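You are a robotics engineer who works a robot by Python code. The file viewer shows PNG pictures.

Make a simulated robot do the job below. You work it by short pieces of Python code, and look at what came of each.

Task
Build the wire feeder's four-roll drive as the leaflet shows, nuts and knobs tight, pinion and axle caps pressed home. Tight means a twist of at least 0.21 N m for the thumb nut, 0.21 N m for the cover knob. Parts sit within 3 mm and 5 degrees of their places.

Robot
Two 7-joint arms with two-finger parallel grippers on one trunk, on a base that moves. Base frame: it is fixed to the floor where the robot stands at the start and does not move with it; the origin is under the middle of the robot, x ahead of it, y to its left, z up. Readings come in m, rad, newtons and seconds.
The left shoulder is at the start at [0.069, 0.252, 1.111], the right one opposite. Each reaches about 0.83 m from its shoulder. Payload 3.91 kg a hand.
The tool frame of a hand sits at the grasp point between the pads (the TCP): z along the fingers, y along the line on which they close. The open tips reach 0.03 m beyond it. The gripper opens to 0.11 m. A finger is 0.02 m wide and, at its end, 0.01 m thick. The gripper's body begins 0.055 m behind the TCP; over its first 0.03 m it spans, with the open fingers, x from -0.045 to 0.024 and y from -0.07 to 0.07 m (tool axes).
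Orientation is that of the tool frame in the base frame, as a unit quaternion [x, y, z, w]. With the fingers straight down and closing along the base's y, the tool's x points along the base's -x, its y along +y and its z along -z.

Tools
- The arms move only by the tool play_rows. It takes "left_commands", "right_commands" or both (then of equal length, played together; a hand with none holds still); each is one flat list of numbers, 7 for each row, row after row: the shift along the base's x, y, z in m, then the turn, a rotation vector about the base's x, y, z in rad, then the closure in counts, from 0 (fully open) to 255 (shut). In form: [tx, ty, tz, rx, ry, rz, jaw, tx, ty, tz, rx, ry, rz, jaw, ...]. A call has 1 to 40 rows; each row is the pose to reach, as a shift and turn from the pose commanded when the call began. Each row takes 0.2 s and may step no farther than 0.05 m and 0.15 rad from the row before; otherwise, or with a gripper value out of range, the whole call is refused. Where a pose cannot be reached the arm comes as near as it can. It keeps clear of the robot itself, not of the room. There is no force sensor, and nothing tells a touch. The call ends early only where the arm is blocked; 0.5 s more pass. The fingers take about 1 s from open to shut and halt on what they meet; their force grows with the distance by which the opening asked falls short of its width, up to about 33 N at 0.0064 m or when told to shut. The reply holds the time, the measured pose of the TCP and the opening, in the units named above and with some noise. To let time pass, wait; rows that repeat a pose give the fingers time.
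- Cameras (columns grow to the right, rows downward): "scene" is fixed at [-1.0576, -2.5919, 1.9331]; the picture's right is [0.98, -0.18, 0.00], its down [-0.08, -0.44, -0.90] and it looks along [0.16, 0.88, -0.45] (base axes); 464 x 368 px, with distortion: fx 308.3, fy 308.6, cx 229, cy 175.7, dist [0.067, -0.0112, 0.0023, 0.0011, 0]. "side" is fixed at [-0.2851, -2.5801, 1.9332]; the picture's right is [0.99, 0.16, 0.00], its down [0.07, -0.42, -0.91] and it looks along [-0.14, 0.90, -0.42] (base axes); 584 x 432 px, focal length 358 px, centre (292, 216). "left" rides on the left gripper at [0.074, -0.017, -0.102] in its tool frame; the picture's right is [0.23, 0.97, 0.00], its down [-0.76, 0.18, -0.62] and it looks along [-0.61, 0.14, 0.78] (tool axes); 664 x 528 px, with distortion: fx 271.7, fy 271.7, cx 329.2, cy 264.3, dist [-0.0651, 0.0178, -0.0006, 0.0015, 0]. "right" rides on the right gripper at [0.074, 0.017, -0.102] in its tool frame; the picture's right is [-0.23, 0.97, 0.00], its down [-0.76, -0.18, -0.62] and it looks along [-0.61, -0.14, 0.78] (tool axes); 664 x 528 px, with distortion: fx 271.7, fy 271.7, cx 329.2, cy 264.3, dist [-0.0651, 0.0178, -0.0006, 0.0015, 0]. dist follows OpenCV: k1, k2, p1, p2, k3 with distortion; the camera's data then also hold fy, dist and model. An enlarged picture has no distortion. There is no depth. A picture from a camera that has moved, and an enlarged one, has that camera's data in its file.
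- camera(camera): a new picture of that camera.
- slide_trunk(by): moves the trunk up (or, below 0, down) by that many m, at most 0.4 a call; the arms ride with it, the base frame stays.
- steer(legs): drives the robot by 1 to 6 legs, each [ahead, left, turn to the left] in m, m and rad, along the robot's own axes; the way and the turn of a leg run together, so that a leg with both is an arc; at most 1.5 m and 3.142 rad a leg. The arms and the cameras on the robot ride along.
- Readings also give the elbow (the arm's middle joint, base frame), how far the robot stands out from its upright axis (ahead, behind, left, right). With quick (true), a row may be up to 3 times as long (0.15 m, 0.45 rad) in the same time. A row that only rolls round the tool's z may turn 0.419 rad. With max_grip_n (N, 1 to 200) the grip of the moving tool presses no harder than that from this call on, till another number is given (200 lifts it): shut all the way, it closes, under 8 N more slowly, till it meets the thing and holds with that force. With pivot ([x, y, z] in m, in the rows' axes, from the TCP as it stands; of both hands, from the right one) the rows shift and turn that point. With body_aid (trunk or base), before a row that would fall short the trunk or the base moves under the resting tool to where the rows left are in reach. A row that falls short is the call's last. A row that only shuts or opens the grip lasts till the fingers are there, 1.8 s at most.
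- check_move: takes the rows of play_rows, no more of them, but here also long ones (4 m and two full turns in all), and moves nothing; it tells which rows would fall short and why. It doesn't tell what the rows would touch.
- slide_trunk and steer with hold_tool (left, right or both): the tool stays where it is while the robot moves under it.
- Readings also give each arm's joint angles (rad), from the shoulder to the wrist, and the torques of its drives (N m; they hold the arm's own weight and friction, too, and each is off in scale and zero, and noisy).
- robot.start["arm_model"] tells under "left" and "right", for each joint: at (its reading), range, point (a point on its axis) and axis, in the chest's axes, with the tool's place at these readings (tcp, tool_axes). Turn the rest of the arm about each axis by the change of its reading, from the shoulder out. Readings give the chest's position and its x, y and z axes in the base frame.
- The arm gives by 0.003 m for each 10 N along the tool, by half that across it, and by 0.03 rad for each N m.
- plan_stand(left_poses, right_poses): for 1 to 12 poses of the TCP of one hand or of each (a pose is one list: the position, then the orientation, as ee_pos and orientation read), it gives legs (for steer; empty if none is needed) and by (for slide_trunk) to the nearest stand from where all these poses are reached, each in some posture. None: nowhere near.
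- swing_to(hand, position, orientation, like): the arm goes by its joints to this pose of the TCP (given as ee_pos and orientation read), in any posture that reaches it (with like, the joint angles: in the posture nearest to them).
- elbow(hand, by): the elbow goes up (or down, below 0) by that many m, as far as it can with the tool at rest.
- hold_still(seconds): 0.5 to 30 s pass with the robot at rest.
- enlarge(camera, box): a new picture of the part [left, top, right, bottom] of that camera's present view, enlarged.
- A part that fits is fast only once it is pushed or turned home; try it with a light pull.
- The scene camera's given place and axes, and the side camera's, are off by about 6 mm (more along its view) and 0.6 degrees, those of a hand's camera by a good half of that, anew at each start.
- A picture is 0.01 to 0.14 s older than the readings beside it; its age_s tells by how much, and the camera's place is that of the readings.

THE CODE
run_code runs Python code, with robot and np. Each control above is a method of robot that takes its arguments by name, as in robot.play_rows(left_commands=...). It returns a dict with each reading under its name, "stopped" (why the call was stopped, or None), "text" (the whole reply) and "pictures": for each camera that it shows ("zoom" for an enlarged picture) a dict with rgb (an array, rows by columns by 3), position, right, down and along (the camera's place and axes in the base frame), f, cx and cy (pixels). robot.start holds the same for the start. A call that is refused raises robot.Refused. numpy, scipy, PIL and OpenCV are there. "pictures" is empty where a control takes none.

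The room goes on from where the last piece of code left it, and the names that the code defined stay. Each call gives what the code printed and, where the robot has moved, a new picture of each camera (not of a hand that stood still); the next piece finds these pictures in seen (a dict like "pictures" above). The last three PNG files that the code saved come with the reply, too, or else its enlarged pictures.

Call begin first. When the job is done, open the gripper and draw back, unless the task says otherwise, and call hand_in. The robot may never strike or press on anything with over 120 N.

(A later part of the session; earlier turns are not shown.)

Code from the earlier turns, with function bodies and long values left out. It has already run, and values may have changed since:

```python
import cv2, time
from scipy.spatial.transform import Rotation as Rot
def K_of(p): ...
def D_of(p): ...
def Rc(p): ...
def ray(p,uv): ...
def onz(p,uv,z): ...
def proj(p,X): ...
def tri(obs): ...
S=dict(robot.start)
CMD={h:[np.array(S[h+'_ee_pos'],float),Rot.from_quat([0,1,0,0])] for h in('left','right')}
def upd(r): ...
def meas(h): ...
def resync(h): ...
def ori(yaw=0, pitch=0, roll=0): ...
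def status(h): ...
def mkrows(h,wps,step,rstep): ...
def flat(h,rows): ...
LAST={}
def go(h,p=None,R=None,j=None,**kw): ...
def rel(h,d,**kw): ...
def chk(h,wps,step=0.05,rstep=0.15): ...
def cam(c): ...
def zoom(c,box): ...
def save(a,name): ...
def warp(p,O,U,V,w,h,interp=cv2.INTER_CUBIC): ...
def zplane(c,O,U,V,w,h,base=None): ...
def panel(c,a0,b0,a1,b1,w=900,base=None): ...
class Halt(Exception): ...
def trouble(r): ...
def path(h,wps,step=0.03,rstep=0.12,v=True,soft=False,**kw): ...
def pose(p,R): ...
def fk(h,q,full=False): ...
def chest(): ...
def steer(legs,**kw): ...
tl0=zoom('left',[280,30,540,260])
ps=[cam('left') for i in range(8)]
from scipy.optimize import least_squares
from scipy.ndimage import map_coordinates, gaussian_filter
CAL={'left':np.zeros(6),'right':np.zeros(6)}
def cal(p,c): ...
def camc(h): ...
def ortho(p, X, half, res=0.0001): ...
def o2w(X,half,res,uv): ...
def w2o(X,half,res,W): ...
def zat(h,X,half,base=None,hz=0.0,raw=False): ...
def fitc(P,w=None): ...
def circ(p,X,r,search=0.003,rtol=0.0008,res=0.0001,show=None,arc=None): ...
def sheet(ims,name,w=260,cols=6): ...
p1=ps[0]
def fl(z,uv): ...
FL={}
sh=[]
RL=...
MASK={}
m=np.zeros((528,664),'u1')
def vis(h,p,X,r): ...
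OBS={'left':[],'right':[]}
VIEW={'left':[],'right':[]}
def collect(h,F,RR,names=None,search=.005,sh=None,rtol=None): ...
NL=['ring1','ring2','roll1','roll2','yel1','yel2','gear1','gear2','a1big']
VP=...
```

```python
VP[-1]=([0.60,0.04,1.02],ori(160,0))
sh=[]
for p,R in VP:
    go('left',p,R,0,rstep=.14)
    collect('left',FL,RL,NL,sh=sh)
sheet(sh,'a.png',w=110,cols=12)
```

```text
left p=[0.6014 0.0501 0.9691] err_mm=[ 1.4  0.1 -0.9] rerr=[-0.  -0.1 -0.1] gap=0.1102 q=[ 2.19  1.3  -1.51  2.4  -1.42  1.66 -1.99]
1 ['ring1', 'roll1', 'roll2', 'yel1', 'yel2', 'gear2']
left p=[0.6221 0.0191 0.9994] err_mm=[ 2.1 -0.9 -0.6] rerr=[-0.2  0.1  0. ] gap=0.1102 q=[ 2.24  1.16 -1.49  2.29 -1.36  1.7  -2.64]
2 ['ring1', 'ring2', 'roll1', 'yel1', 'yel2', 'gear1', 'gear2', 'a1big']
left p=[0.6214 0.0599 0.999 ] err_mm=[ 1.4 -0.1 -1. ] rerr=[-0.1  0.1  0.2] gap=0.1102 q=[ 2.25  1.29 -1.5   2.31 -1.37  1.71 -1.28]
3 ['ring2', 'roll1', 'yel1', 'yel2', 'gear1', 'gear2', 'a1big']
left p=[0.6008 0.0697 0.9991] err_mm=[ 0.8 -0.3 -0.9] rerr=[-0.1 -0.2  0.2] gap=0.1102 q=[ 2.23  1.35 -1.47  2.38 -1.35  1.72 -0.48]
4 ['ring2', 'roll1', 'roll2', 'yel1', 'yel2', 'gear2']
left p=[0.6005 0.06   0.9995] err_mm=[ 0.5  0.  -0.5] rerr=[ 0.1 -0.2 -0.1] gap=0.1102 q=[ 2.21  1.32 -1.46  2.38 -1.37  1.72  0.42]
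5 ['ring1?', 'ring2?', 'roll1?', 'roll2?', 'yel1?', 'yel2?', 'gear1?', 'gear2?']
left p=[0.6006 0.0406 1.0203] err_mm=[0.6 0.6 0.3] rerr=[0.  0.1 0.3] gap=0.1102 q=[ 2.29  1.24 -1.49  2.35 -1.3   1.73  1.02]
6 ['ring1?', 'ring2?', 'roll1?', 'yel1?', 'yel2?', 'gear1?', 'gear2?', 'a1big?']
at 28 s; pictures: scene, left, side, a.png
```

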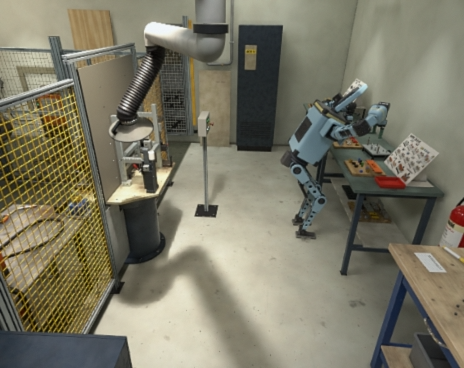

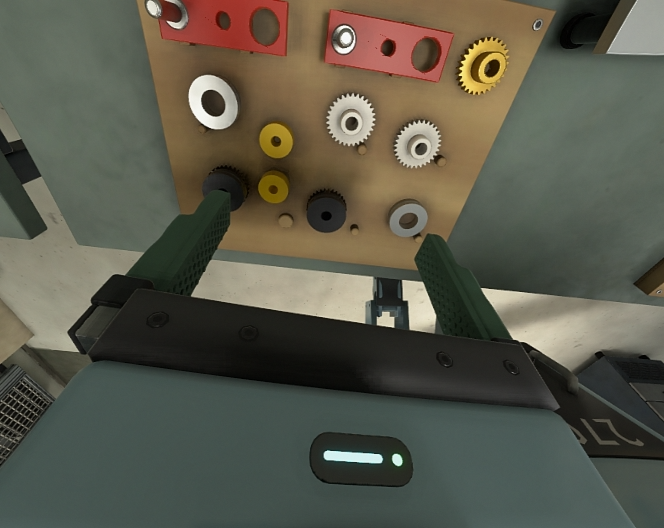

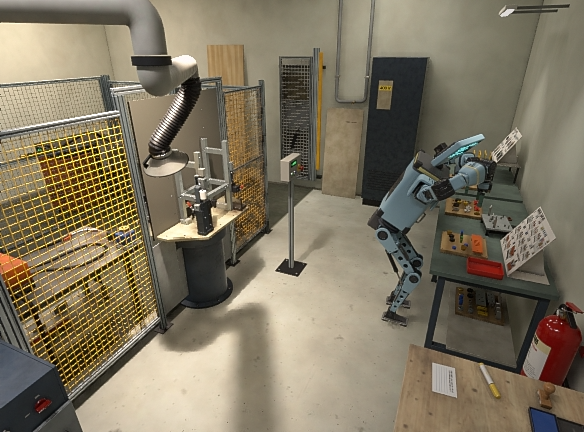

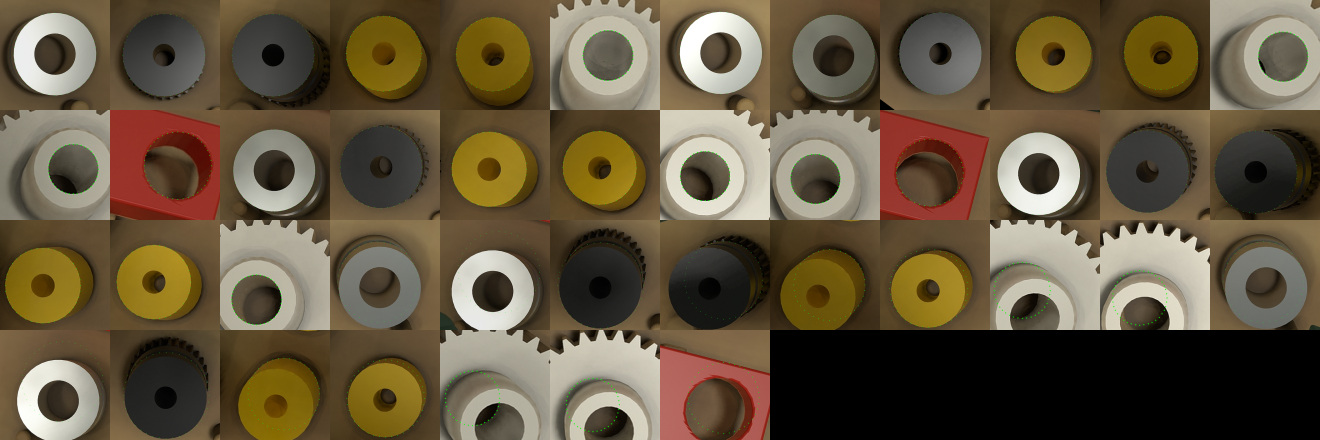

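```python
def ba(h,F,RR,pr=True):
    ob=OBS[h];names=sorted({o['n'] for o in ob});ix={n:i for i,n in enumerate(names)}
    x0=np.r_[CAL[h],np.array([F[n] for n in names]).ravel()]
    pos=np.array([o['pos'] for o in ob]);Rs=np.array([o['R'] for o in ob]);d=np.array([o['d'] for o in ob]);ii=np.array([ix[o['n']] for o in ob])
    def res(x):
        X=x[6:].reshape(-1,3)[ii];o=pos+Rs@x[:3];D=np.einsum('nij,nj->ni',Rs@Rot.from_rotvec(x[3:6]).as_matrix(),d)
        hit=o+D*((X[:,2]-o[:,2])/D[:,2])[:,None]
        return np.r_[((hit-X)[:,:2]*1000).ravel(),x[:3]/.004*.15,x[3:6]/.007*.15]
    s=least_squares(res,x0,loss='soft_l1',f_scale=.3,x_scale=.001);CAL[h]=s.x[:6]
    e=s.fun[:-6].reshape(-1,2)
    cov=np.linalg.inv(s.jac.T@s.jac)*(e**2).mean()
    for n in names:
        F[n]=s.x[6:].reshape(-1,3)[ix[n]];RR[n]=float(np.median([o['rho']*((o['pos']+o['R']@s.x[:3])[2]-F[n][2]) for o in ob if o['n']==n]))
    if pr:
        print('cal mm',s.x[:3]*1000,'deg',np.degrees(s.x[3:6]),'sd',np.sqrt(np.diag(cov))[:6]*1000,'rms',np.sqrt((e**2).mean()))
        for v in sorted({o['v'] for o in ob}):
            k=np.array([o['v']==v for o in ob]);print(' view',v,k.sum(),'mean',e[k].mean(0).round(2),'sd',e[k].std(0).round(2))
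        for n in names: print(' ',n,F[n],round(RR[n]*2000,2))
ba('left',FL,RL)
sh=[]
collect('left',FL,RL,NL,sh=sh,search=.003)
for p,R in [([0.60,0.06,1.0],ori(120,0)),([0.60,0.02,1.0],ori(60,-15,0)),([0.62,0.03,1.0],ori(0,20,0)),([0.62,0.06,0.99],ori(-10,5,20)),([0.62,0.0,0.99],ori(-10,5,-20)),([0.64,0.03,1.10],ori(-10,8,0))]:
    go('left',p,R,0,rstep=.14)
    collect('left',FL,RL,NL,sh=sh,search=.003)
ba('left',FL,RL)
sheet(sh,'a.png',w=80,cols=14)
```

```text
cal mm [ 2.1815  0.2999 -3.8261] deg [ 0.5722 -0.9265  0.4679] sd [ 2.0947  7.6478  9.7471  7.4831 11.4416  7.3152] rms 0.4217313781359385
 view 0 8 mean [-0.07  0.2 ] sd [0.19 0.1 ]
 view 1 6 mean [-0.03 -0.03] sd [0.04 0.09]
 view 2 8 mean [ 0.25 -0.18] sd [0.18 0.17]
 view 3 7 mean [-0.59 -0.56] sd [0.2 0.3]
 view 4 6 mean [0.32 0.74] sd [0.13 0.38]
  a1big [ 0.6725 -0.0412  0.8792] 20.87
  gear1 [ 0.6048 -0.0417  0.8797] 10.89
  gear2 [0.6322 0.0168 0.8798] 10.92
  ring1 [ 0.5289 -0.0377  0.8689] 40.7
  ring2 [0.6622 0.1278 0.8708] 40.26
  roll1 [0.5503 0.049  0.8801] 40.08
  roll2 [0.5878 0.1446 0.8796] 40.19
  yel1 [0.5847 0.0952 0.8794] 28.47
  yel2 [0.627  0.0819 0.8794] 28.47
7 ['ring1', 'ring2', 'roll1', 'yel1', 'yel2', 'gear1', 'gear2', 'a1big?']
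left p=[0.601  0.061  1.0007] err_mm=[1.  1.  0.7] rerr=[0.1 0.2 0.2] gap=0.1102 q=[ 2.19  1.31 -1.45  2.38 -1.37  1.72  0.26]
8 ['ring1', 'roll1', 'roll2', 'yel1', 'yel2', 'gear1', 'gear2']
left p=[0.6015 0.0205 0.9998] err_mm=[ 1.5  0.5 -0.2] rerr=[-0.3 -0.1  0.1] gap=0.1102 q=[ 2.09  1.3  -1.38  2.3  -1.23  1.55 -0.85]
9 ['ring1', 'roll1', 'yel1', 'yel2', 'gear1', 'gear2', 'a1big']
TROUBLE ['left hand out of reach, approached as far as the arm can: row 9 (row 9: joint 4 at its end (1 is at the shoulder); short by 0.001 m and 0.052 rad)']
left p=[0.6213 0.0298 0.9994] err_mm=[ 1.3 -0.2 -0.6] rerr=[-0.6  1.5  2.2] gap=0.1102 q=[ 2.2   1.25 -1.46  2.51 -1.67  1.65 -1.64]
Traceback (most recent call last):
  File "code21", line 24, in <module>
    go('left',p,R,0,rstep=.14)
    ~~^^^^^^^^^^^^^^^^^^^^^^^^
  File "code3", line 46, in go
    def go(h,p=None,R=None,j=None,**kw): return path(h,[(p,R,j)],**kw)
                                                ~~~~^^^^^^^^^^^^^^^^^^
  File "code10", line 19, in path
    raise Halt(str(t))
Halt: ['left hand out of reach, approached as far as the arm can: row 9 (row 9: joint 4 at its end (1 is at the shoulder); short by 0.001 m and 0.052 rad)']
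at 34 s; pictures: scene, left, side, 166_zoom.png, 167_zoom.png, 168_zoom.png
```

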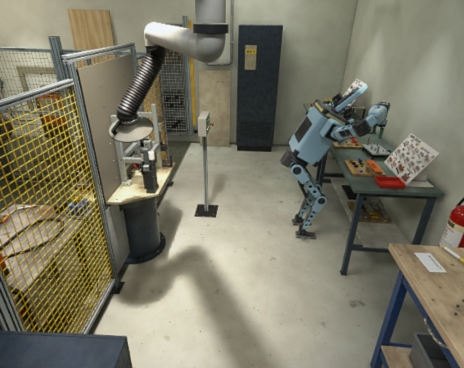

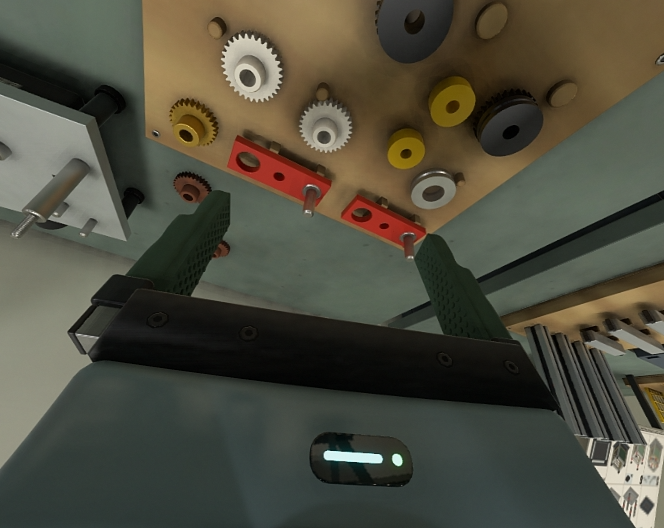

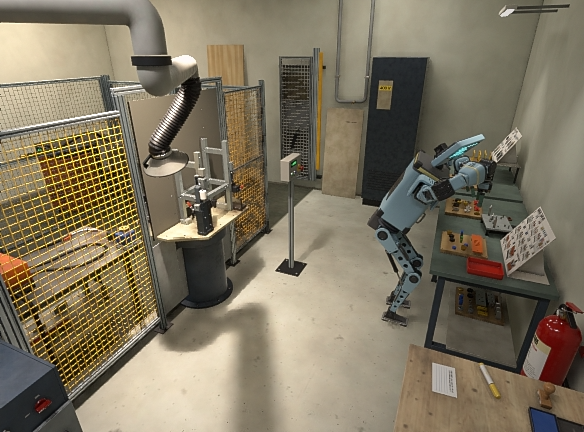

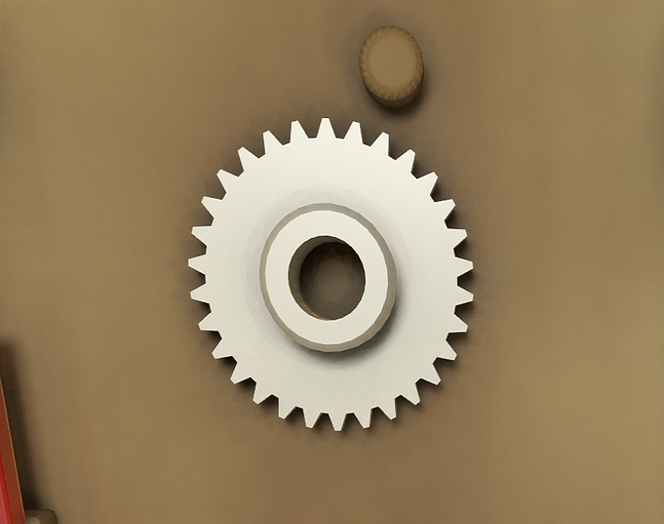

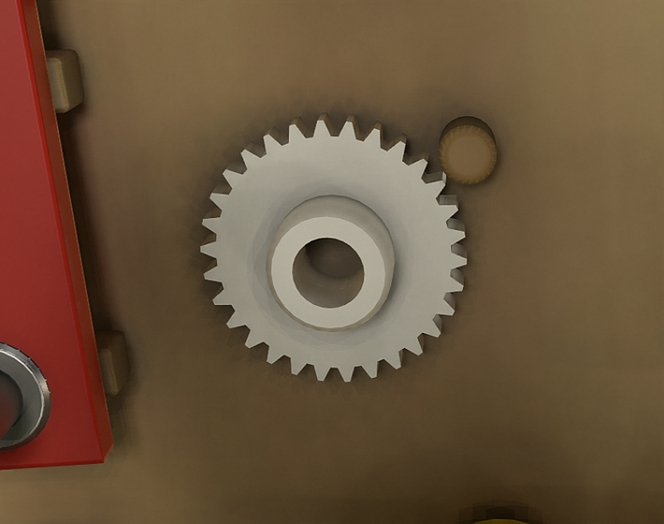

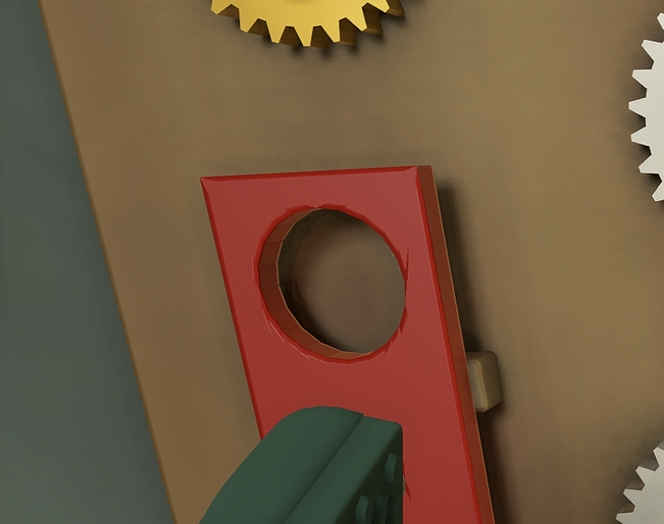

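```python
go('left',[0.63,0.03,1.0],ori(-10,5),0)
for i in range(8):
    r=upd(robot.hold_still(seconds=.5));p=cam('left');z=zat('left',FL['gear2'],.01,cal(p,CAL['left']))
    if i==0: z0=z
    zz=dict(z0);zz['rgb']=z['rgb'];zz['cx']=z['cx'];zz['cy']=z['cy'];zz['f']=z['f']
    print(r['left_ee_pos'],r['left_orientation'],p['position'],p['along'],circ(z,FL['gear2'],.0055)[0][:2]*1000,circ(zz,FL['gear2'],.0055)[0][:2]*1000)
save(np.zeros((8,8,3),'u1'),'a.png')
```

```text
left p=[0.63   0.0302 1.0014] err_mm=[0.  0.2 1.4] rerr=[-0.3  0.3  0.1] gap=0.1102 q=[ 2.18  1.21 -1.44  2.32 -1.45  1.68 -1.97]
[0.63, 0.0303, 1.0013] [0.085, 0.995, -0.007, 0.043] [0.5454 0.0266 1.0962] [ 0.6847  0.0193 -0.7286] [632.5238  16.6531] [632.5238  16.6531]
[0.63, 0.0303, 1.0013] [0.085, 0.995, -0.007, 0.043] [0.5454 0.0266 1.0962] [ 0.6849  0.0196 -0.7284] [632.5174  16.6121] [632.4504  16.5632]
[0.6301, 0.0303, 1.0014] [0.085, 0.995, -0.007, 0.043] [0.5455 0.0266 1.0962] [ 0.6849  0.0197 -0.7283] [632.5838  16.6264] [632.3988  16.5602]
[0.6301, 0.0303, 1.0013] [0.085, 0.995, -0.007, 0.043] [0.5455 0.0266 1.0962] [ 0.6849  0.0196 -0.7284] [632.586   16.6312] [632.4089  16.5736]
[0.6301, 0.0303, 1.0013] [0.085, 0.995, -0.007, 0.043] [0.5455 0.0266 1.0962] [ 0.6849  0.0196 -0.7284] [632.5945  16.6408] [632.4172  16.5861]
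[0.6301, 0.0303, 1.0013] [0.085, 0.995, -0.007, 0.043] [0.5455 0.0266 1.0962] [ 0.6849  0.0196 -0.7284] [632.5934  16.6396] [632.4167  16.5805]
[0.6301, 0.0303, 1.0013] [0.085, 0.995, -0.007, 0.043] [0.5455 0.0266 1.0962] [ 0.6849  0.0196 -0.7284] [632.5895  16.6387] [632.4123  16.5795]
[0.6301, 0.0303, 1.0013] [0.085, 0.995, -0.007, 0.043] [0.5455 0.0266 1.0962] [ 0.6849  0.0196 -0.7284] [632.5929  16.6342] [632.4135  16.5763]
at 39 s; pictures: scene, left, side, a.png
```

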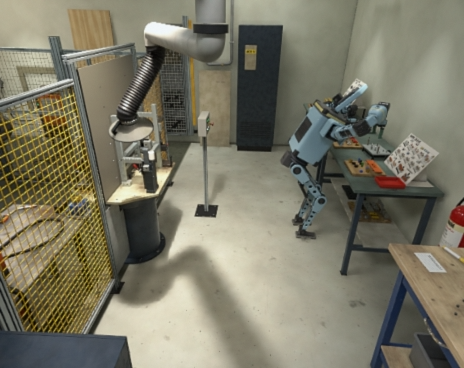

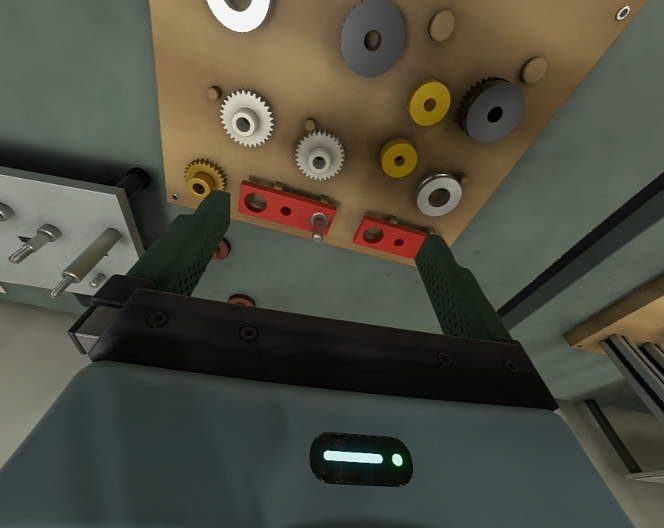

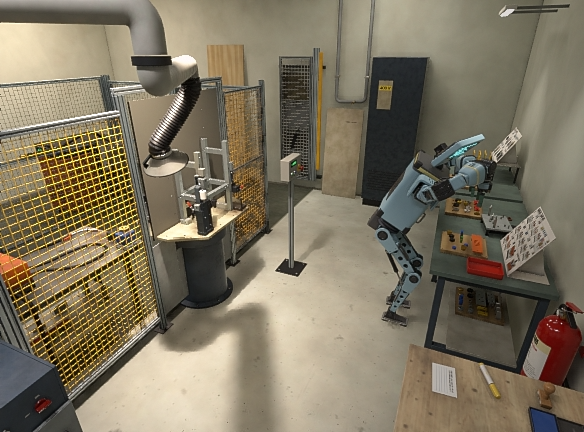

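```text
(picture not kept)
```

```python
def wait(s=1.0): upd(robot.hold_still(seconds=s))
def tiny(): save(np.zeros((8,8,3),'u1'),'z.png')
tiny()
OLD=list(OBS['left']);OBS['left']=[]
sh=[]
VP=[([0.63,0.03,1.0],ori(-10,5)),([0.62,0.02,1.0],ori(-50,0)),([0.62,0.06,1.0],ori(35,0)),([0.60,0.06,1.0],ori(90,0)),([0.60,0.04,1.02],ori(155,0)),([0.60,0.06,1.0],ori(90,0)),([0.60,0.02,1.0],ori(40,-15,0)),([0.62,0.06,0.99],ori(-10,0,18)),([0.63,0.0,0.99],ori(-10,0,-18)),([0.64,0.03,1.10],ori(-10,8,0)),([0.61,0.05,0.96],ori(-10,0))]
for p,R in VP:
    go('left',p,R,0,rstep=.14,soft=True,v=False);wait(1.0)
    collect('left',FL,RL,NL,sh=sh,search=.003)
ba('left',FL,RL)
```

```text
10 ['ring2', 'roll2', 'yel1', 'yel2', 'gear1', 'gear2', 'a1big']
11 ['ring1', 'ring2', 'roll1', 'yel1', 'yel2', 'gear1', 'gear2', 'a1big']
12 ['ring2', 'roll1', 'yel1', 'yel2', 'gear1', 'gear2', 'a1big']
13 ['ring1', 'roll1', 'roll2', 'yel1', 'yel2', 'gear1', 'gear2']
14 ['ring1', 'ring2', 'roll1', 'yel1', 'yel2', 'gear1', 'gear2', 'a1big?']
15 ['ring1', 'roll1', 'roll2', 'yel1', 'yel2', 'gear2']
16 ['ring1', 'roll1', 'yel1', 'yel2', 'gear1', 'gear2']
17 ['ring2', 'roll1', 'roll2', 'yel1', 'yel2', 'gear1']
18 ['ring2', 'roll1', 'roll2', 'yel1', 'yel2', 'gear1', 'gear2', 'a1big']
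19 ['ring2', 'roll2', 'yel1', 'yel2', 'gear1', 'gear2', 'a1big']
20 ['roll1', 'roll2', 'yel1', 'yel2', 'gear2']
cal mm [-1.0839 -0.0314 -3.3228] deg [0.5072 0.1262 0.1531] sd [0.826  1.0171 0.8183 3.37   3.8892 3.0881] rms 0.5598672830904454
 view 10 7 mean [-0.16 -0.12] sd [0.34 0.27]
 view 11 8 mean [-0.26  1.09] sd [0.29 0.42]
 view 12 7 mean [-0.09  0.2 ] sd [0.09 0.49]
 view 13 7 mean [-0.22 -1.2 ] sd [0.14 0.3 ]
 view 14 7 mean [0.07 0.32] sd [0.14 0.21]
 view 15 6 mean [-0.5  -0.12] sd [0.09 0.32]
 view 16 6 mean [1.22 0.46] sd [0.16 0.2 ]
 view 17 6 mean [0.42 0.04] sd [0.08 0.13]
 view 18 8 mean [ 0.11 -0.15] sd [0.17 0.16]
 view 19 7 mean [ 0.28 -0.28] sd [0.22 0.44]
 view 20 5 mean [ 0.01 -0.35] sd [0.07 0.09]
  a1big [ 0.675  -0.0408  0.8768] 21.1
  gear1 [ 0.605  -0.0397  0.8851] 10.67
  gear2 [0.6308 0.0176 0.8853] 10.59
  ring1 [ 0.5308 -0.0348  0.8759] 39.01
  ring2 [0.6585 0.1264 0.8774] 38.73
  roll1 [0.5508 0.0479 0.8855] 38.82
  roll2 [0.5859 0.1414 0.8854] 38.63
  yel1 [0.5836 0.0934 0.885 ] 27.46
  yel2 [0.6249 0.0809 0.8854] 27.44
at 69 s; pictures: scene, left, side, z.png
```

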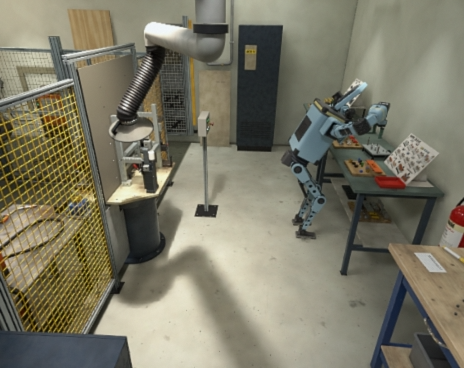

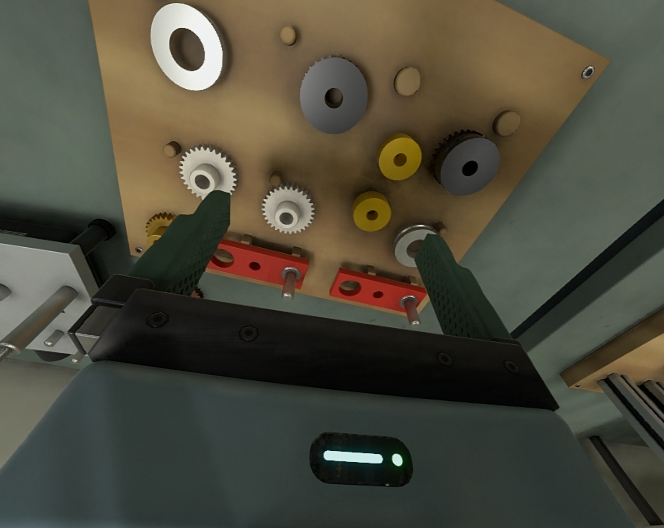

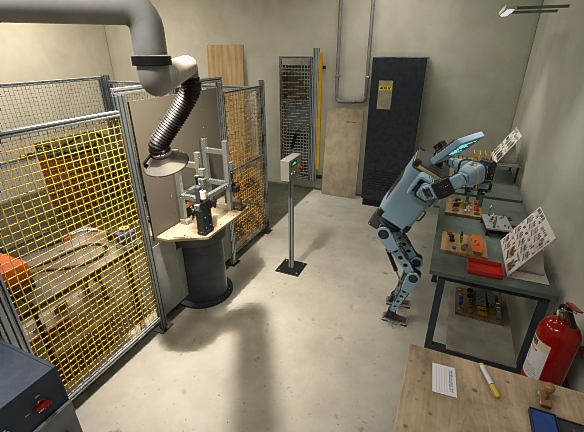

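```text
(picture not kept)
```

```python
def ba2(h,F,RR,ob=None,sp=.0005,sr=.003,so=.04,pr=True,setcal=True):
    ob=ob or OBS[h];names=sorted({o['n'] for o in ob});ix={n:i for i,n in enumerate(names)};vs=sorted({o['v'] for o in ob});iv={v:i for i,v in enumerate(vs)}
    N=len(names);V=len(vs)
    x0=np.r_[CAL[h],np.array([F[n] for n in names]).ravel(),[RR[n] for n in names],np.zeros(6*V)]
    pos=np.array([o['pos'] for o in ob]);Rs=np.array([o['R'] for o in ob]);d=np.array([o['d'] for o in ob]);ii=np.array([ix[o['n']] for o in ob]);vv=np.array([iv[o['v']] for o in ob]);rho=np.array([o['rho'] for o in ob])
    tp=np.array([VIEW[h][o['v']]['tool'][0] for o in ob])
    def res(x):
        X=x[6:6+3*N].reshape(-1,3)[ii];r=x[6+3*N:6+4*N][ii];E=x[6+4*N:].reshape(-1,6);dR=Rot.from_rotvec(E[vv,3:])
        o=dR.apply(pos+Rs@x[:3]-tp)+tp+E[vv,:3];D=dR.apply(np.einsum('nij,nj->ni',Rs@Rot.from_rotvec(x[3:6]).as_matrix(),d))
        hit=o+D*((X[:,2]-o[:,2])/D[:,2])[:,None]
        return np.r_[((hit-X)[:,:2]*1000/so).ravel(),(rho*(o[:,2]-X[:,2])-r)*1000/.08,x[:3]/.004,x[3:6]/.007,(E[:,:3]/sp).ravel(),(E[:,3:]/sr).ravel()]
    s=least_squares(res,x0,x_scale=.001,loss='soft_l1',f_scale=2.5)
    e=s.fun[:2*len(ob)]*so;cov=np.linalg.inv(s.jac.T@s.jac);E=s.x[6+4*N:].reshape(-1,6)
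    if setcal:
        CAL[h]=s.x[:6]
        for n in names: F[n]=s.x[6:6+3*N].reshape(-1,3)[ix[n]];RR[n]=s.x[6+3*N+ix[n]]
    if pr:
        print('cal mm',s.x[:3]*1000,'deg',np.degrees(s.x[3:6]),'sd',np.sqrt(np.diag(cov))[:6]*1000,'rms',np.sqrt((e**2).mean()))
        for v in vs: print(' view',v,(E[iv[v],:3]*1000).round(2),'mrad',(E[iv[v],3:]*1000).round(1))
        for n in names: print(' ',n,s.x[6:6+3*N].reshape(-1,3)[ix[n]],round(s.x[6+3*N+ix[n]]*2000,2))
    return E
E=ba2('left',FL,RL,ob=OLD+OBS['left'])
for v in (10,11,13,15,16):
    V=VIEW['left'][v];P,RR_=fk('left',V['q']);c,C=chest();print(v,V['q'],(C@P+c-V['tool'][0])*1000,Rot.from_matrix(C@RR_@V['tool'][1].as_matrix().T).as_rotvec()*1000)
    Rt=V['tool'][1].as_matrix();print('   mount',Rt.T@(V['cam']['position']-V['tool'][0]),Rt.T@V['cam']['along'])
```

```text
cal mm [-0.2436 -2.5345 -4.0841] deg [-0.0058 -0.0283  0.0784] sd [0.2946 0.6448 0.7636 0.8805 2.3369 2.8875] rms 0.014081941519207988
 view 0 [ 0.3  -0.28 -0.32] mrad [-1.2 -0.6 -1.5]
 view 1 [ 0.72 -0.33 -0.1 ] mrad [ 0.8 -1.8  0.9]
 view 2 [-0.37  0.11  0.52] mrad [-1.4 -0.3  0.3]
 view 3 [0.34 0.88 1.24] mrad [-0.3 -1.8  0. ]
 view 4 [-0.48  0.09 -0.43] mrad [ 1.2  0.9 -1. ]
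 view 7 [-1.31  0.07  0.14] mrad [ 0.7 -0.5  0. ]
 view 8 [-0.21 -0.96  0.31] mrad [-0.1  0.3 -0.4]
 view 9 [-0.6   0.18  0.37] mrad [-1.   0.3 -0.7]
 view 10 [ 0.34  0.27 -0.92] mrad [ 0.3 -0.7  0.3]
 view 11 [-0.27 -0.56  1.23] mrad [-1.5 -1.3  0.3]
 view 12 [ 0.26 -0.1  -0.05] mrad [-0.8  0.4  1. ]
 view 13 [0.76 0.86 0.38] mrad [-1.1 -0.5  0.6]
 view 14 [ 1.5  -0.03  0.82] mrad [-1.9  0.8  0.3]
 view 15 [ 0.86 -0.32  0.67] mrad [-1.6 -2.3 -1. ]
 view 16 [-0.93 -0.73 -0.97] mrad [-1.2  0.2 -0.3]
 view 17 [-0.46 -0.12 -0.71] mrad [-0.4  0.5  1.6]
 view 18 [ 0.28  0.38 -0.3 ] mrad [-0.3 -0.2  0.2]
 view 19 [-0.61  0.17 -1.  ] mrad [ 3.   1.1 -0.2]
 view 20 [ 0.02  0.4  -0.71] mrad [1.4 0.7 0.1]
  a1big [ 0.6722 -0.0389  0.8818] 20.5
  gear1 [ 0.6054 -0.0405  0.8812] 10.76
  gear2 [0.6318 0.0176 0.8812] 10.75
  ring1 [ 0.5305 -0.0358  0.8736] 39.37
  ring2 [0.6597 0.1278 0.8737] 39.32
  roll1 [0.5503 0.0483 0.8816] 39.37
  roll2 [0.586  0.1431 0.8816] 39.23
  yel1 [0.5836 0.0944 0.8812] 27.88
  yel2 [0.6257 0.082  0.8812] 27.89
10 [2.183, 1.21, -1.443, 2.323, -1.452, 1.676, -1.972] [-0.3378  0.371  21.4791] [ -4.8015 -19.3843  -0.6244]
   mount [ 0.0742 -0.0186 -0.1016] [-0.6059  0.1405  0.7831]
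11 [2.145, 1.154, -1.421, 2.297, -1.391, 1.716, -2.628] [-1.373   0.2194 17.004 ] [ -3.3557 -16.4521   0.8878]
   mount [ 0.074  -0.0187 -0.0989] [-0.6063  0.1429  0.7824]
13 [2.138, 1.314, -1.414, 2.381, -1.386, 1.719, -0.265] [-1.4666  1.1989 10.4962] [ -2.3767 -10.2809   0.5751]
   mount [ 0.0755 -0.0146 -0.0992] [-0.6076  0.1413  0.7815]
15 [2.026, 1.312, -1.319, 2.381, -1.407, 1.731, -0.265] [1.2964 1.3919 3.8631] [-0.1977 -3.5924 -1.7325]
   mount [ 0.0737 -0.0174 -0.0995] [-0.6086  0.1436  0.7803]
16 [1.92, 1.225, -1.241, 2.253, -1.23, 1.658, -1.155] [0.6404 1.6417 4.1523] [-1.8316 -4.1032 -1.6156]
   mount [ 0.072  -0.0174 -0.1024] [-0.6075  0.1406  0.7817]
at 69 s; pictures: none, as the robot has not moved
```

```python
def mount_nom(h):
    s=-1 if h=='left' else 1
    t=np.array([0.074,0.017*s,-0.102])
    Rs=[V['tool'][1].inv()*Rot.from_matrix(Rc(V['cam'])) for V in VIEW[h]];ts=[V['tool'][1].inv().apply(V['cam']['position']-V['tool'][0]) for V in VIEW[h]]
    return np.mean(ts,0),Rot.concatenate(Rs).mean(),np.std(ts,0)
tm,Rm,sd=mount_nom('left');print(tm,sd,Rm.as_matrix().T)
vs=sorted({o['v'] for o in OLD+OBS['left']})
A=[];B=[];Cc=[]
for v,(p,R) in zip(range(10,21),VP):
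    V=VIEW['left'][v];e=E[vs.index(v)];dR=Rot.from_rotvec(e[3:]);tp=V['tool'][0]
    pc=dR.apply(V['cam']['position']-tp)+tp+e[:3];Rcam=dR*Rot.from_matrix(Rc(V['cam']))
    Rt=Rcam*Rm.inv();pt=pc-Rt.apply(tm)
    A.append(np.r_[(pt-p)*1000,(Rt*R.inv()).as_rotvec()*1000]);B.append(np.r_[(pt-tp)*1000,(Rt*V['tool'][1].inv()).as_rotvec()*1000]);Cc.append(np.r_[(tp-p)*1000,(V['tool'][1]*R.inv()).as_rotvec()*1000])
    print(v,'true-cmd',A[-1].round(1),'true-read',B[-1].round(1))
print(np.std(A,0),np.std(B,0),np.std(Cc,0));print(np.mean(A,0),np.mean(B,0))
```

```text
[ 0.0744 -0.0173 -0.1008] [0.001 0.001 0.001] [[ 0.2273  0.9738 -0.0001]
 [-0.7615  0.1777 -0.6233]
 [-0.6069  0.1418  0.782 ]]
10 true-cmd [ 0.2 -0.9  1.1 -6.3  2.4  2.6] true-read [ 0.1 -1.2 -0.2  0.2  0.9 -1.3]
11 true-cmd [ 0.1 -1.9  0.1 -1.5 -1.1  6.1] true-read [-1.1 -1.6 -0.7  0.3 -1.9 -0.1]
12 true-cmd [ 0.3 -1.5  0.8 -1.5 -1.   1.9] true-read [ 0.1 -0.2  0.4 -2.1  0.9  0.9]
13 true-cmd [-0.9 -1.1  0.7  1.1 -4.8  2.8] true-read [-1.9 -0.2 -1.1 -0.3 -0.6 -0.1]
14 true-cmd [-1.  -1.   0.5  3.3  0.1  8.1] true-read [-0.6 -0.   0.6 -1.  -1.  -0.8]
15 true-cmd [-1.  -0.5  0.9 -2.3 -2.7  4.5] true-read [ 0.7  0.6 -0.4  0.5  0.2 -1.2]
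16 true-cmd [ 0.3 -1.   0.5 -0.5 -4.   5.3] true-read [ 1.3  0.8 -0.1 -1.6 -1.1 -0.8]
17 true-cmd [ 0.1 -1.6  0.9 -0.  -3.   6.5] true-read [-0.8 -1.4  0.7 -0.   0.7  0.8]
18 true-cmd [ 0.7 -0.1  1.7 -2.2  0.3  5.5] true-read [-0.  -0.  -0.1  0.1  0.7  1.1]
19 true-cmd [-0.3 -1.3  1.  -0.3  0.3  1.4] true-read [ 0.8  0.2 -0.5  1.7  1.1 -0.4]
20 true-cmd [ 0.2 -1.   0.7  1.2 -0.2  0.4] true-read [-0.4 -0.3 -0.6 -0.8  0.   0.1]
[0.558  0.4664 0.3739 2.3505 2.0576 2.3201] [0.8739 0.7486 0.5361 1.0249 0.9684 0.7963] [0.9238 0.6176 0.6186 2.7928 1.9007 2.4872]
[-0.1041 -1.079   0.8043 -0.8233 -1.2479  4.0896] [-0.1496 -0.2972 -0.1866 -0.2737 -0.0163 -0.1469]
at 69 s; pictures: none, as the robot has not moved
```

```python
go('left',[0.66,-0.05,1.08],ori(-10,0),0)
go('left',[0.71,-0.24,1.05],ori(-10,0),0);wait()
pv=camc('left')
PC=np.array([0.715,-0.27,0.90])
zv=zat('left',PC,.125,pv)
save(ortho(zv,PC,.135,.00025),'a.png')
print(LAST['r']['text'])
```

```text
left p=[ 0.6597 -0.0504  1.0817] err_mm=[-0.3 -0.4  1.7] rerr=[ 0.1 -0.   0.1] gap=0.1102 q=[ 2.17  0.84 -1.27  2.02 -1.32  1.88 -1.87]
left p=[ 0.711  -0.2408  1.0531] err_mm=[ 1.  -0.8  3.1] rerr=[ 0.1 -0.   0.1] gap=0.1102 q=[ 2.14  0.28 -1.37  1.48 -1.5   1.81 -1.87]
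clock: 72.5
left_ee_pos: [0.711, -0.2408, 1.0531]
left_orientation: [0.086, 0.996, 0.001, 0.0]
left_finger_gap: 0.1102
left_joint angles: [2.14, 0.276, -1.368, 1.482, -1.499, 1.806, -1.871]
left_joint torques: [17.14, 2.45, 9.93, 2.44, -0.12, -0.27, -0.03]
left_elbow: [0.6437, 0.0521, 1.1698]
right_ee_pos: [0.4724, -0.5705, 1.1702]
right_orientation: [0.114, 0.993, -0.004, 0.002]
right_finger_gap: 0.1101
right_joint angles: [0.017, 2.019, 1.028, 2.063, -0.965, 1.798, -2.253]
right_joint torques: [7.64, 4.45, 5.43, -5.42, -0.11, 0.03, 0.01]
right_elbow: [0.2222, -0.7311, 1.2742]
left joints allow a turn about the tool's z of: [1.047, -5.411]
trunk travel left (down, up): [-0.395, 0.119]
robot x, y, heading: [0.1897, -0.1691, -0.217]
stands out: [0.568, 0.293, 0.384, 0.616]
chest position: [0.2391, -0.1785, 1.1395]
chest axes: [[0.8675, -0.1944, -0.458], [0.2185, 0.9758, -0.0004], [0.447, -0.0998, 0.889]]
at 74 s; pictures: scene, left, side, a.png
```

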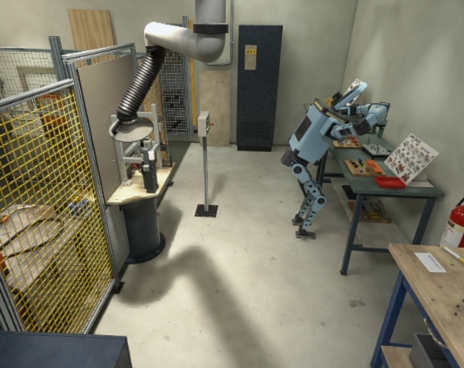

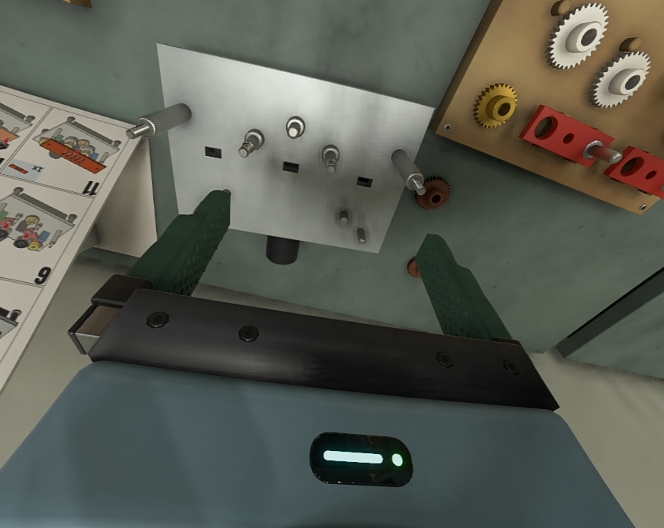

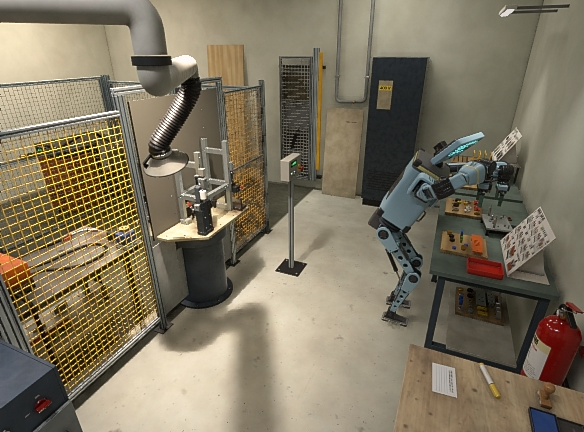

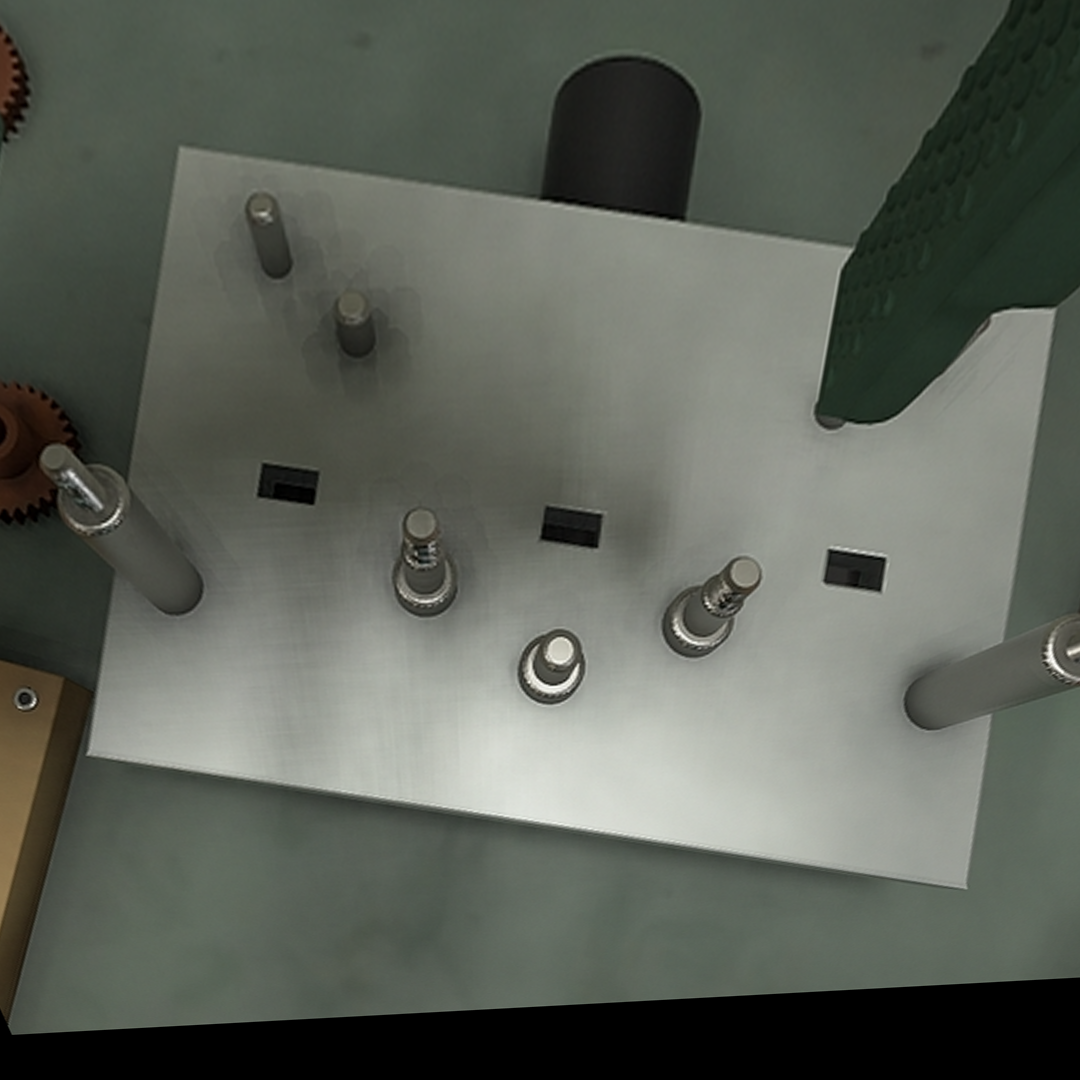

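```python
PL=dict(o=np.array([0.7183,-0.2778,0.900]),yaw=np.radians(-8.6))
def p2w(P):
    return Rot.from_euler('z',PL['yaw']).apply(np.array(P,float)/1000)+PL['o']
def w2p(X): return Rot.from_euler('z',-PL['yaw']).apply(np.array(X,float)-PL['o'])*1000
def tiles(h,pts,w=200,maxn=9,base=None):
    # enlargements that cover the given world points
    base=base or cam(h);bc=cal(base,CAL[h]);pts=np.atleast_2d(pts)
    Xc=(pts-bc['position'])@Rc(bc);pts=pts[Xc[:,2]>.02];Xc=Xc[Xc[:,2]>.02];pts=pts[np.abs(Xc[:,:2]/Xc[:,2:]).max(1)<1.6]
    uv=proj(bc,pts);uv=uv[(uv[:,0]>3)&(uv[:,0]<660)&(uv[:,1]>3)&(uv[:,1]<524)]
    uv=uv[MASK[h][uv[:,1].astype(int),uv[:,0].astype(int)]==0]
    hh=w*528/664;out=[]
    while len(uv) and len(out)<maxn:
        best=None
        for x in np.arange(0,664-w+1,8):
            for y in np.arange(0,360,8):
                k=(uv[:,0]>x+3)&(uv[:,0]<x+w-3)&(uv[:,1]>y+2)&(uv[:,1]<y+hh-3)
                if best is None or k.sum()>best[0].sum(): best=(k,x,y)
        k,x,y=best
        if k.sum()==0: break
        out.append(zoom(h,[x,y,x+w,y+hh]));uv=uv[~k]
    return dict(h=h,base=base,z=out,tool=meas(h),cmd=tuple(CMD[h]),gap=S[h+'_finger_gap'])
g=np.array([(u,v,0) for u in np.linspace(-76,78,8) for v in np.linspace(-112,112,11)]+[(-30,s*95,z) for s in(-1,1) for z in (30,60,75)])
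PV=[]
PV.append(tiles('left',p2w(g)))
for p,R in [([0.72,-0.29,1.06],ori(-10,5)),([0.69,-0.22,1.04],ori(-55,0)),([0.70,-0.27,1.05],ori(40,0)),([0.70,-0.25,1.05],ori(100,0)),([0.64,-0.24,1.02],ori(-10,22))]:
    go('left',p,R,0,soft=True);wait()
    PV.append(tiles('left',p2w(g)));print(len(PV[-1]['z']))
pv=camc('left')
z=zat('left',p2w([-28,0,15]),.045,pv);save(z['rgb'][::-1,::-1],'a.png')
z=zat('left',p2w([-10,85,35]),.05,pv);save(z['rgb'][::-1,::-1],'b.png')
z=zat('left',p2w([45,70,10]),.025,pv);save(z['rgb'][::-1,::-1],'c.png')
```

```text
left p=[ 0.7211 -0.2912  1.0615] err_mm=[ 1.1 -1.2  1.5] rerr=[0.  0.3 0. ] gap=0.1102 q=[ 2.18  0.13 -1.39  1.34 -1.57  1.77 -1.89]
4
left p=[ 0.6898 -0.2202  1.0421] err_mm=[-0.2 -0.2  2.1] rerr=[-0.3  0.2  0.1] gap=0.1102 q=[ 2.1   0.35 -1.35  1.64 -1.5   1.81 -2.58]
3
left p=[ 0.7    -0.2703  1.0518] err_mm=[ 0.  -0.3  1.8] rerr=[-0.1 -0.1  0.1] gap=0.1102 q=[ 2.2   0.21 -1.48  1.44 -1.44  1.71 -0.98]
4
left p=[ 0.6992 -0.2497  1.0511] err_mm=[-0.8  0.3  1.1] rerr=[ 0.  -0.3  0.4] gap=0.1102 q=[ 2.22  0.27 -1.51  1.5  -1.41  1.69  0.08]
5
left p=[ 0.641  -0.24    1.0214] err_mm=[1.  0.  1.4] rerr=[ 0.1 -0.1 -0.1] gap=0.1102 q=[ 2.24  0.34 -1.58  2.01 -1.76  1.6  -1.43]
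3
at 90 s; pictures: scene, left, side, a.png, b.png, c.png
```

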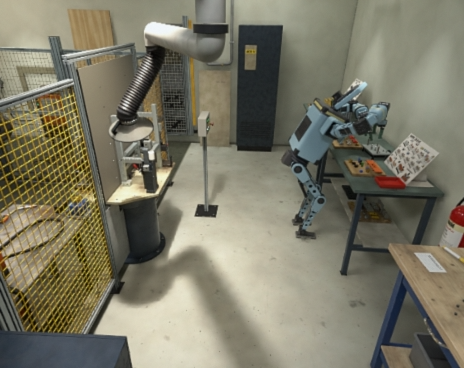

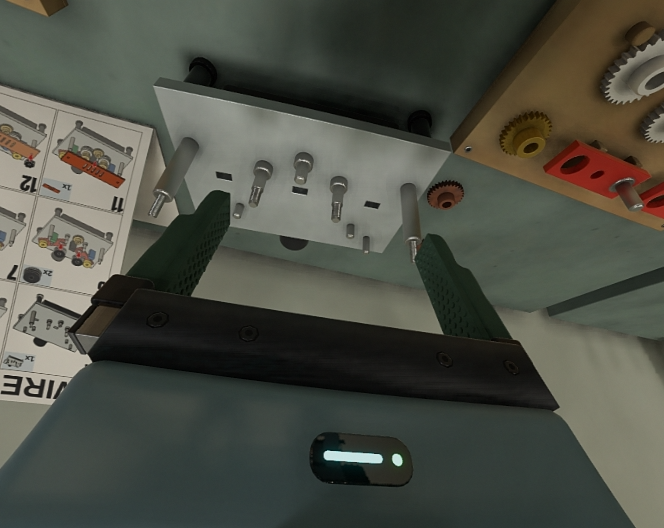

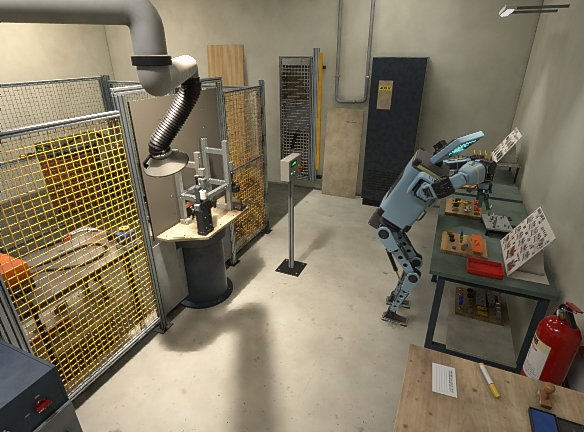

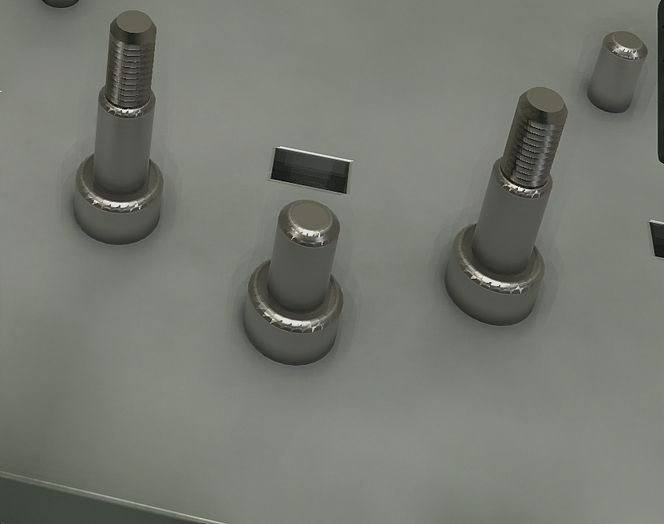

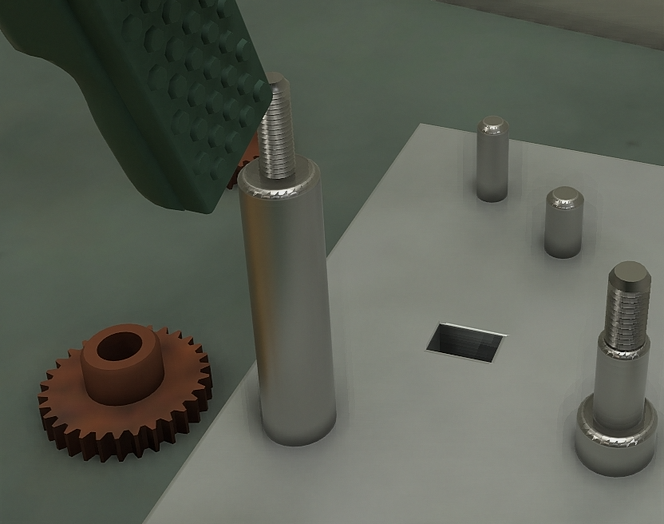

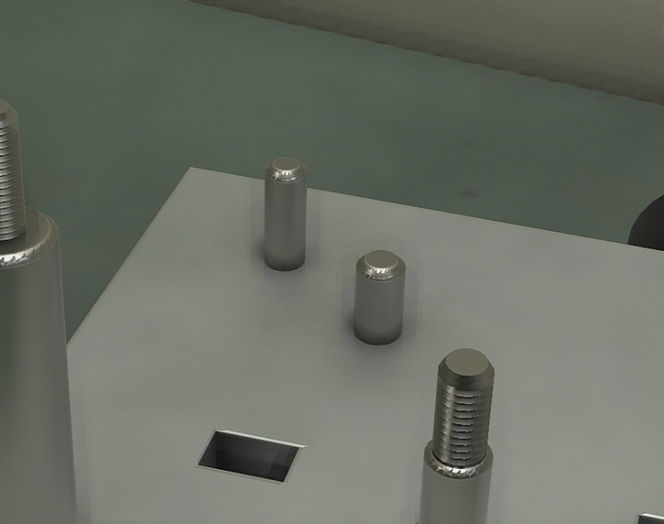

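```python
def hgt(p,uv,X):
    o,d=ray(p,uv);t=np.dot(X[:2]-o[:2],d[:2])/np.dot(d[:2],d[:2]);Q=o+t*d;return Q[2],np.linalg.norm(Q[:2]-X[:2])
za=zat('left',p2w([-28,0,15]),.045,pv);zb=zat('left',p2w([-10,85,35]),.05,pv);zc=zat('left',p2w([45,70,10]),.025,pv)
for n,z,uv,P in [('pin top',za,(309,215),(-36,0)),('pin collar',za,(295,292),(-36,0)),('pin base',za,(290,330),(-36,0)),('drive top',za,(133,21),(-19.3,34.4)),('drive sh',za,(127,101),(-19.3,34.4)),('drive col',za,(120,180),(-19.3,34.4)),('post sh',zb,(279,175),(-29.6,95.2)),('post top',zb,(273,78),(-29.6,95.2)),('post base',zb,(299,422),(-29.6,95.2)),('piv',zc,(381,259),(38.7,60)),('pivbase',zc,(378,330),(38.7,60)),('bush',zc,(286,163),(54.3,82.5)),('bushbase',zc,(284,259),(54.3,82.5))]:
    print(n,np.round(np.array(hgt(z,fl(z,uv),p2w([*P,0])))*1000,1))
print(tri([(PV[0]['base'],(157,43)),(PV[-1]['base'],(152,85))]))
tiny()
```

```text
pin top [924.2   1.3]
pin collar [906.1   1.1]
pin base [896.7   0.7]
drive top [943.2   0.9]
drive sh [925.4   0.7]
drive col [906.3   0.6]
post sh [958.5   1.8]
post top [978.1   1.5]
post base [898.9   1.9]
piv [915.    1.2]
pivbase [899.   1.]
bush [921.6   1.4]
bushbase [899.5   1.4]
(array([ 0.6323, -0.3754,  0.8994]), [0.0006, 0.0006])
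at 90 s; pictures: z.png
```

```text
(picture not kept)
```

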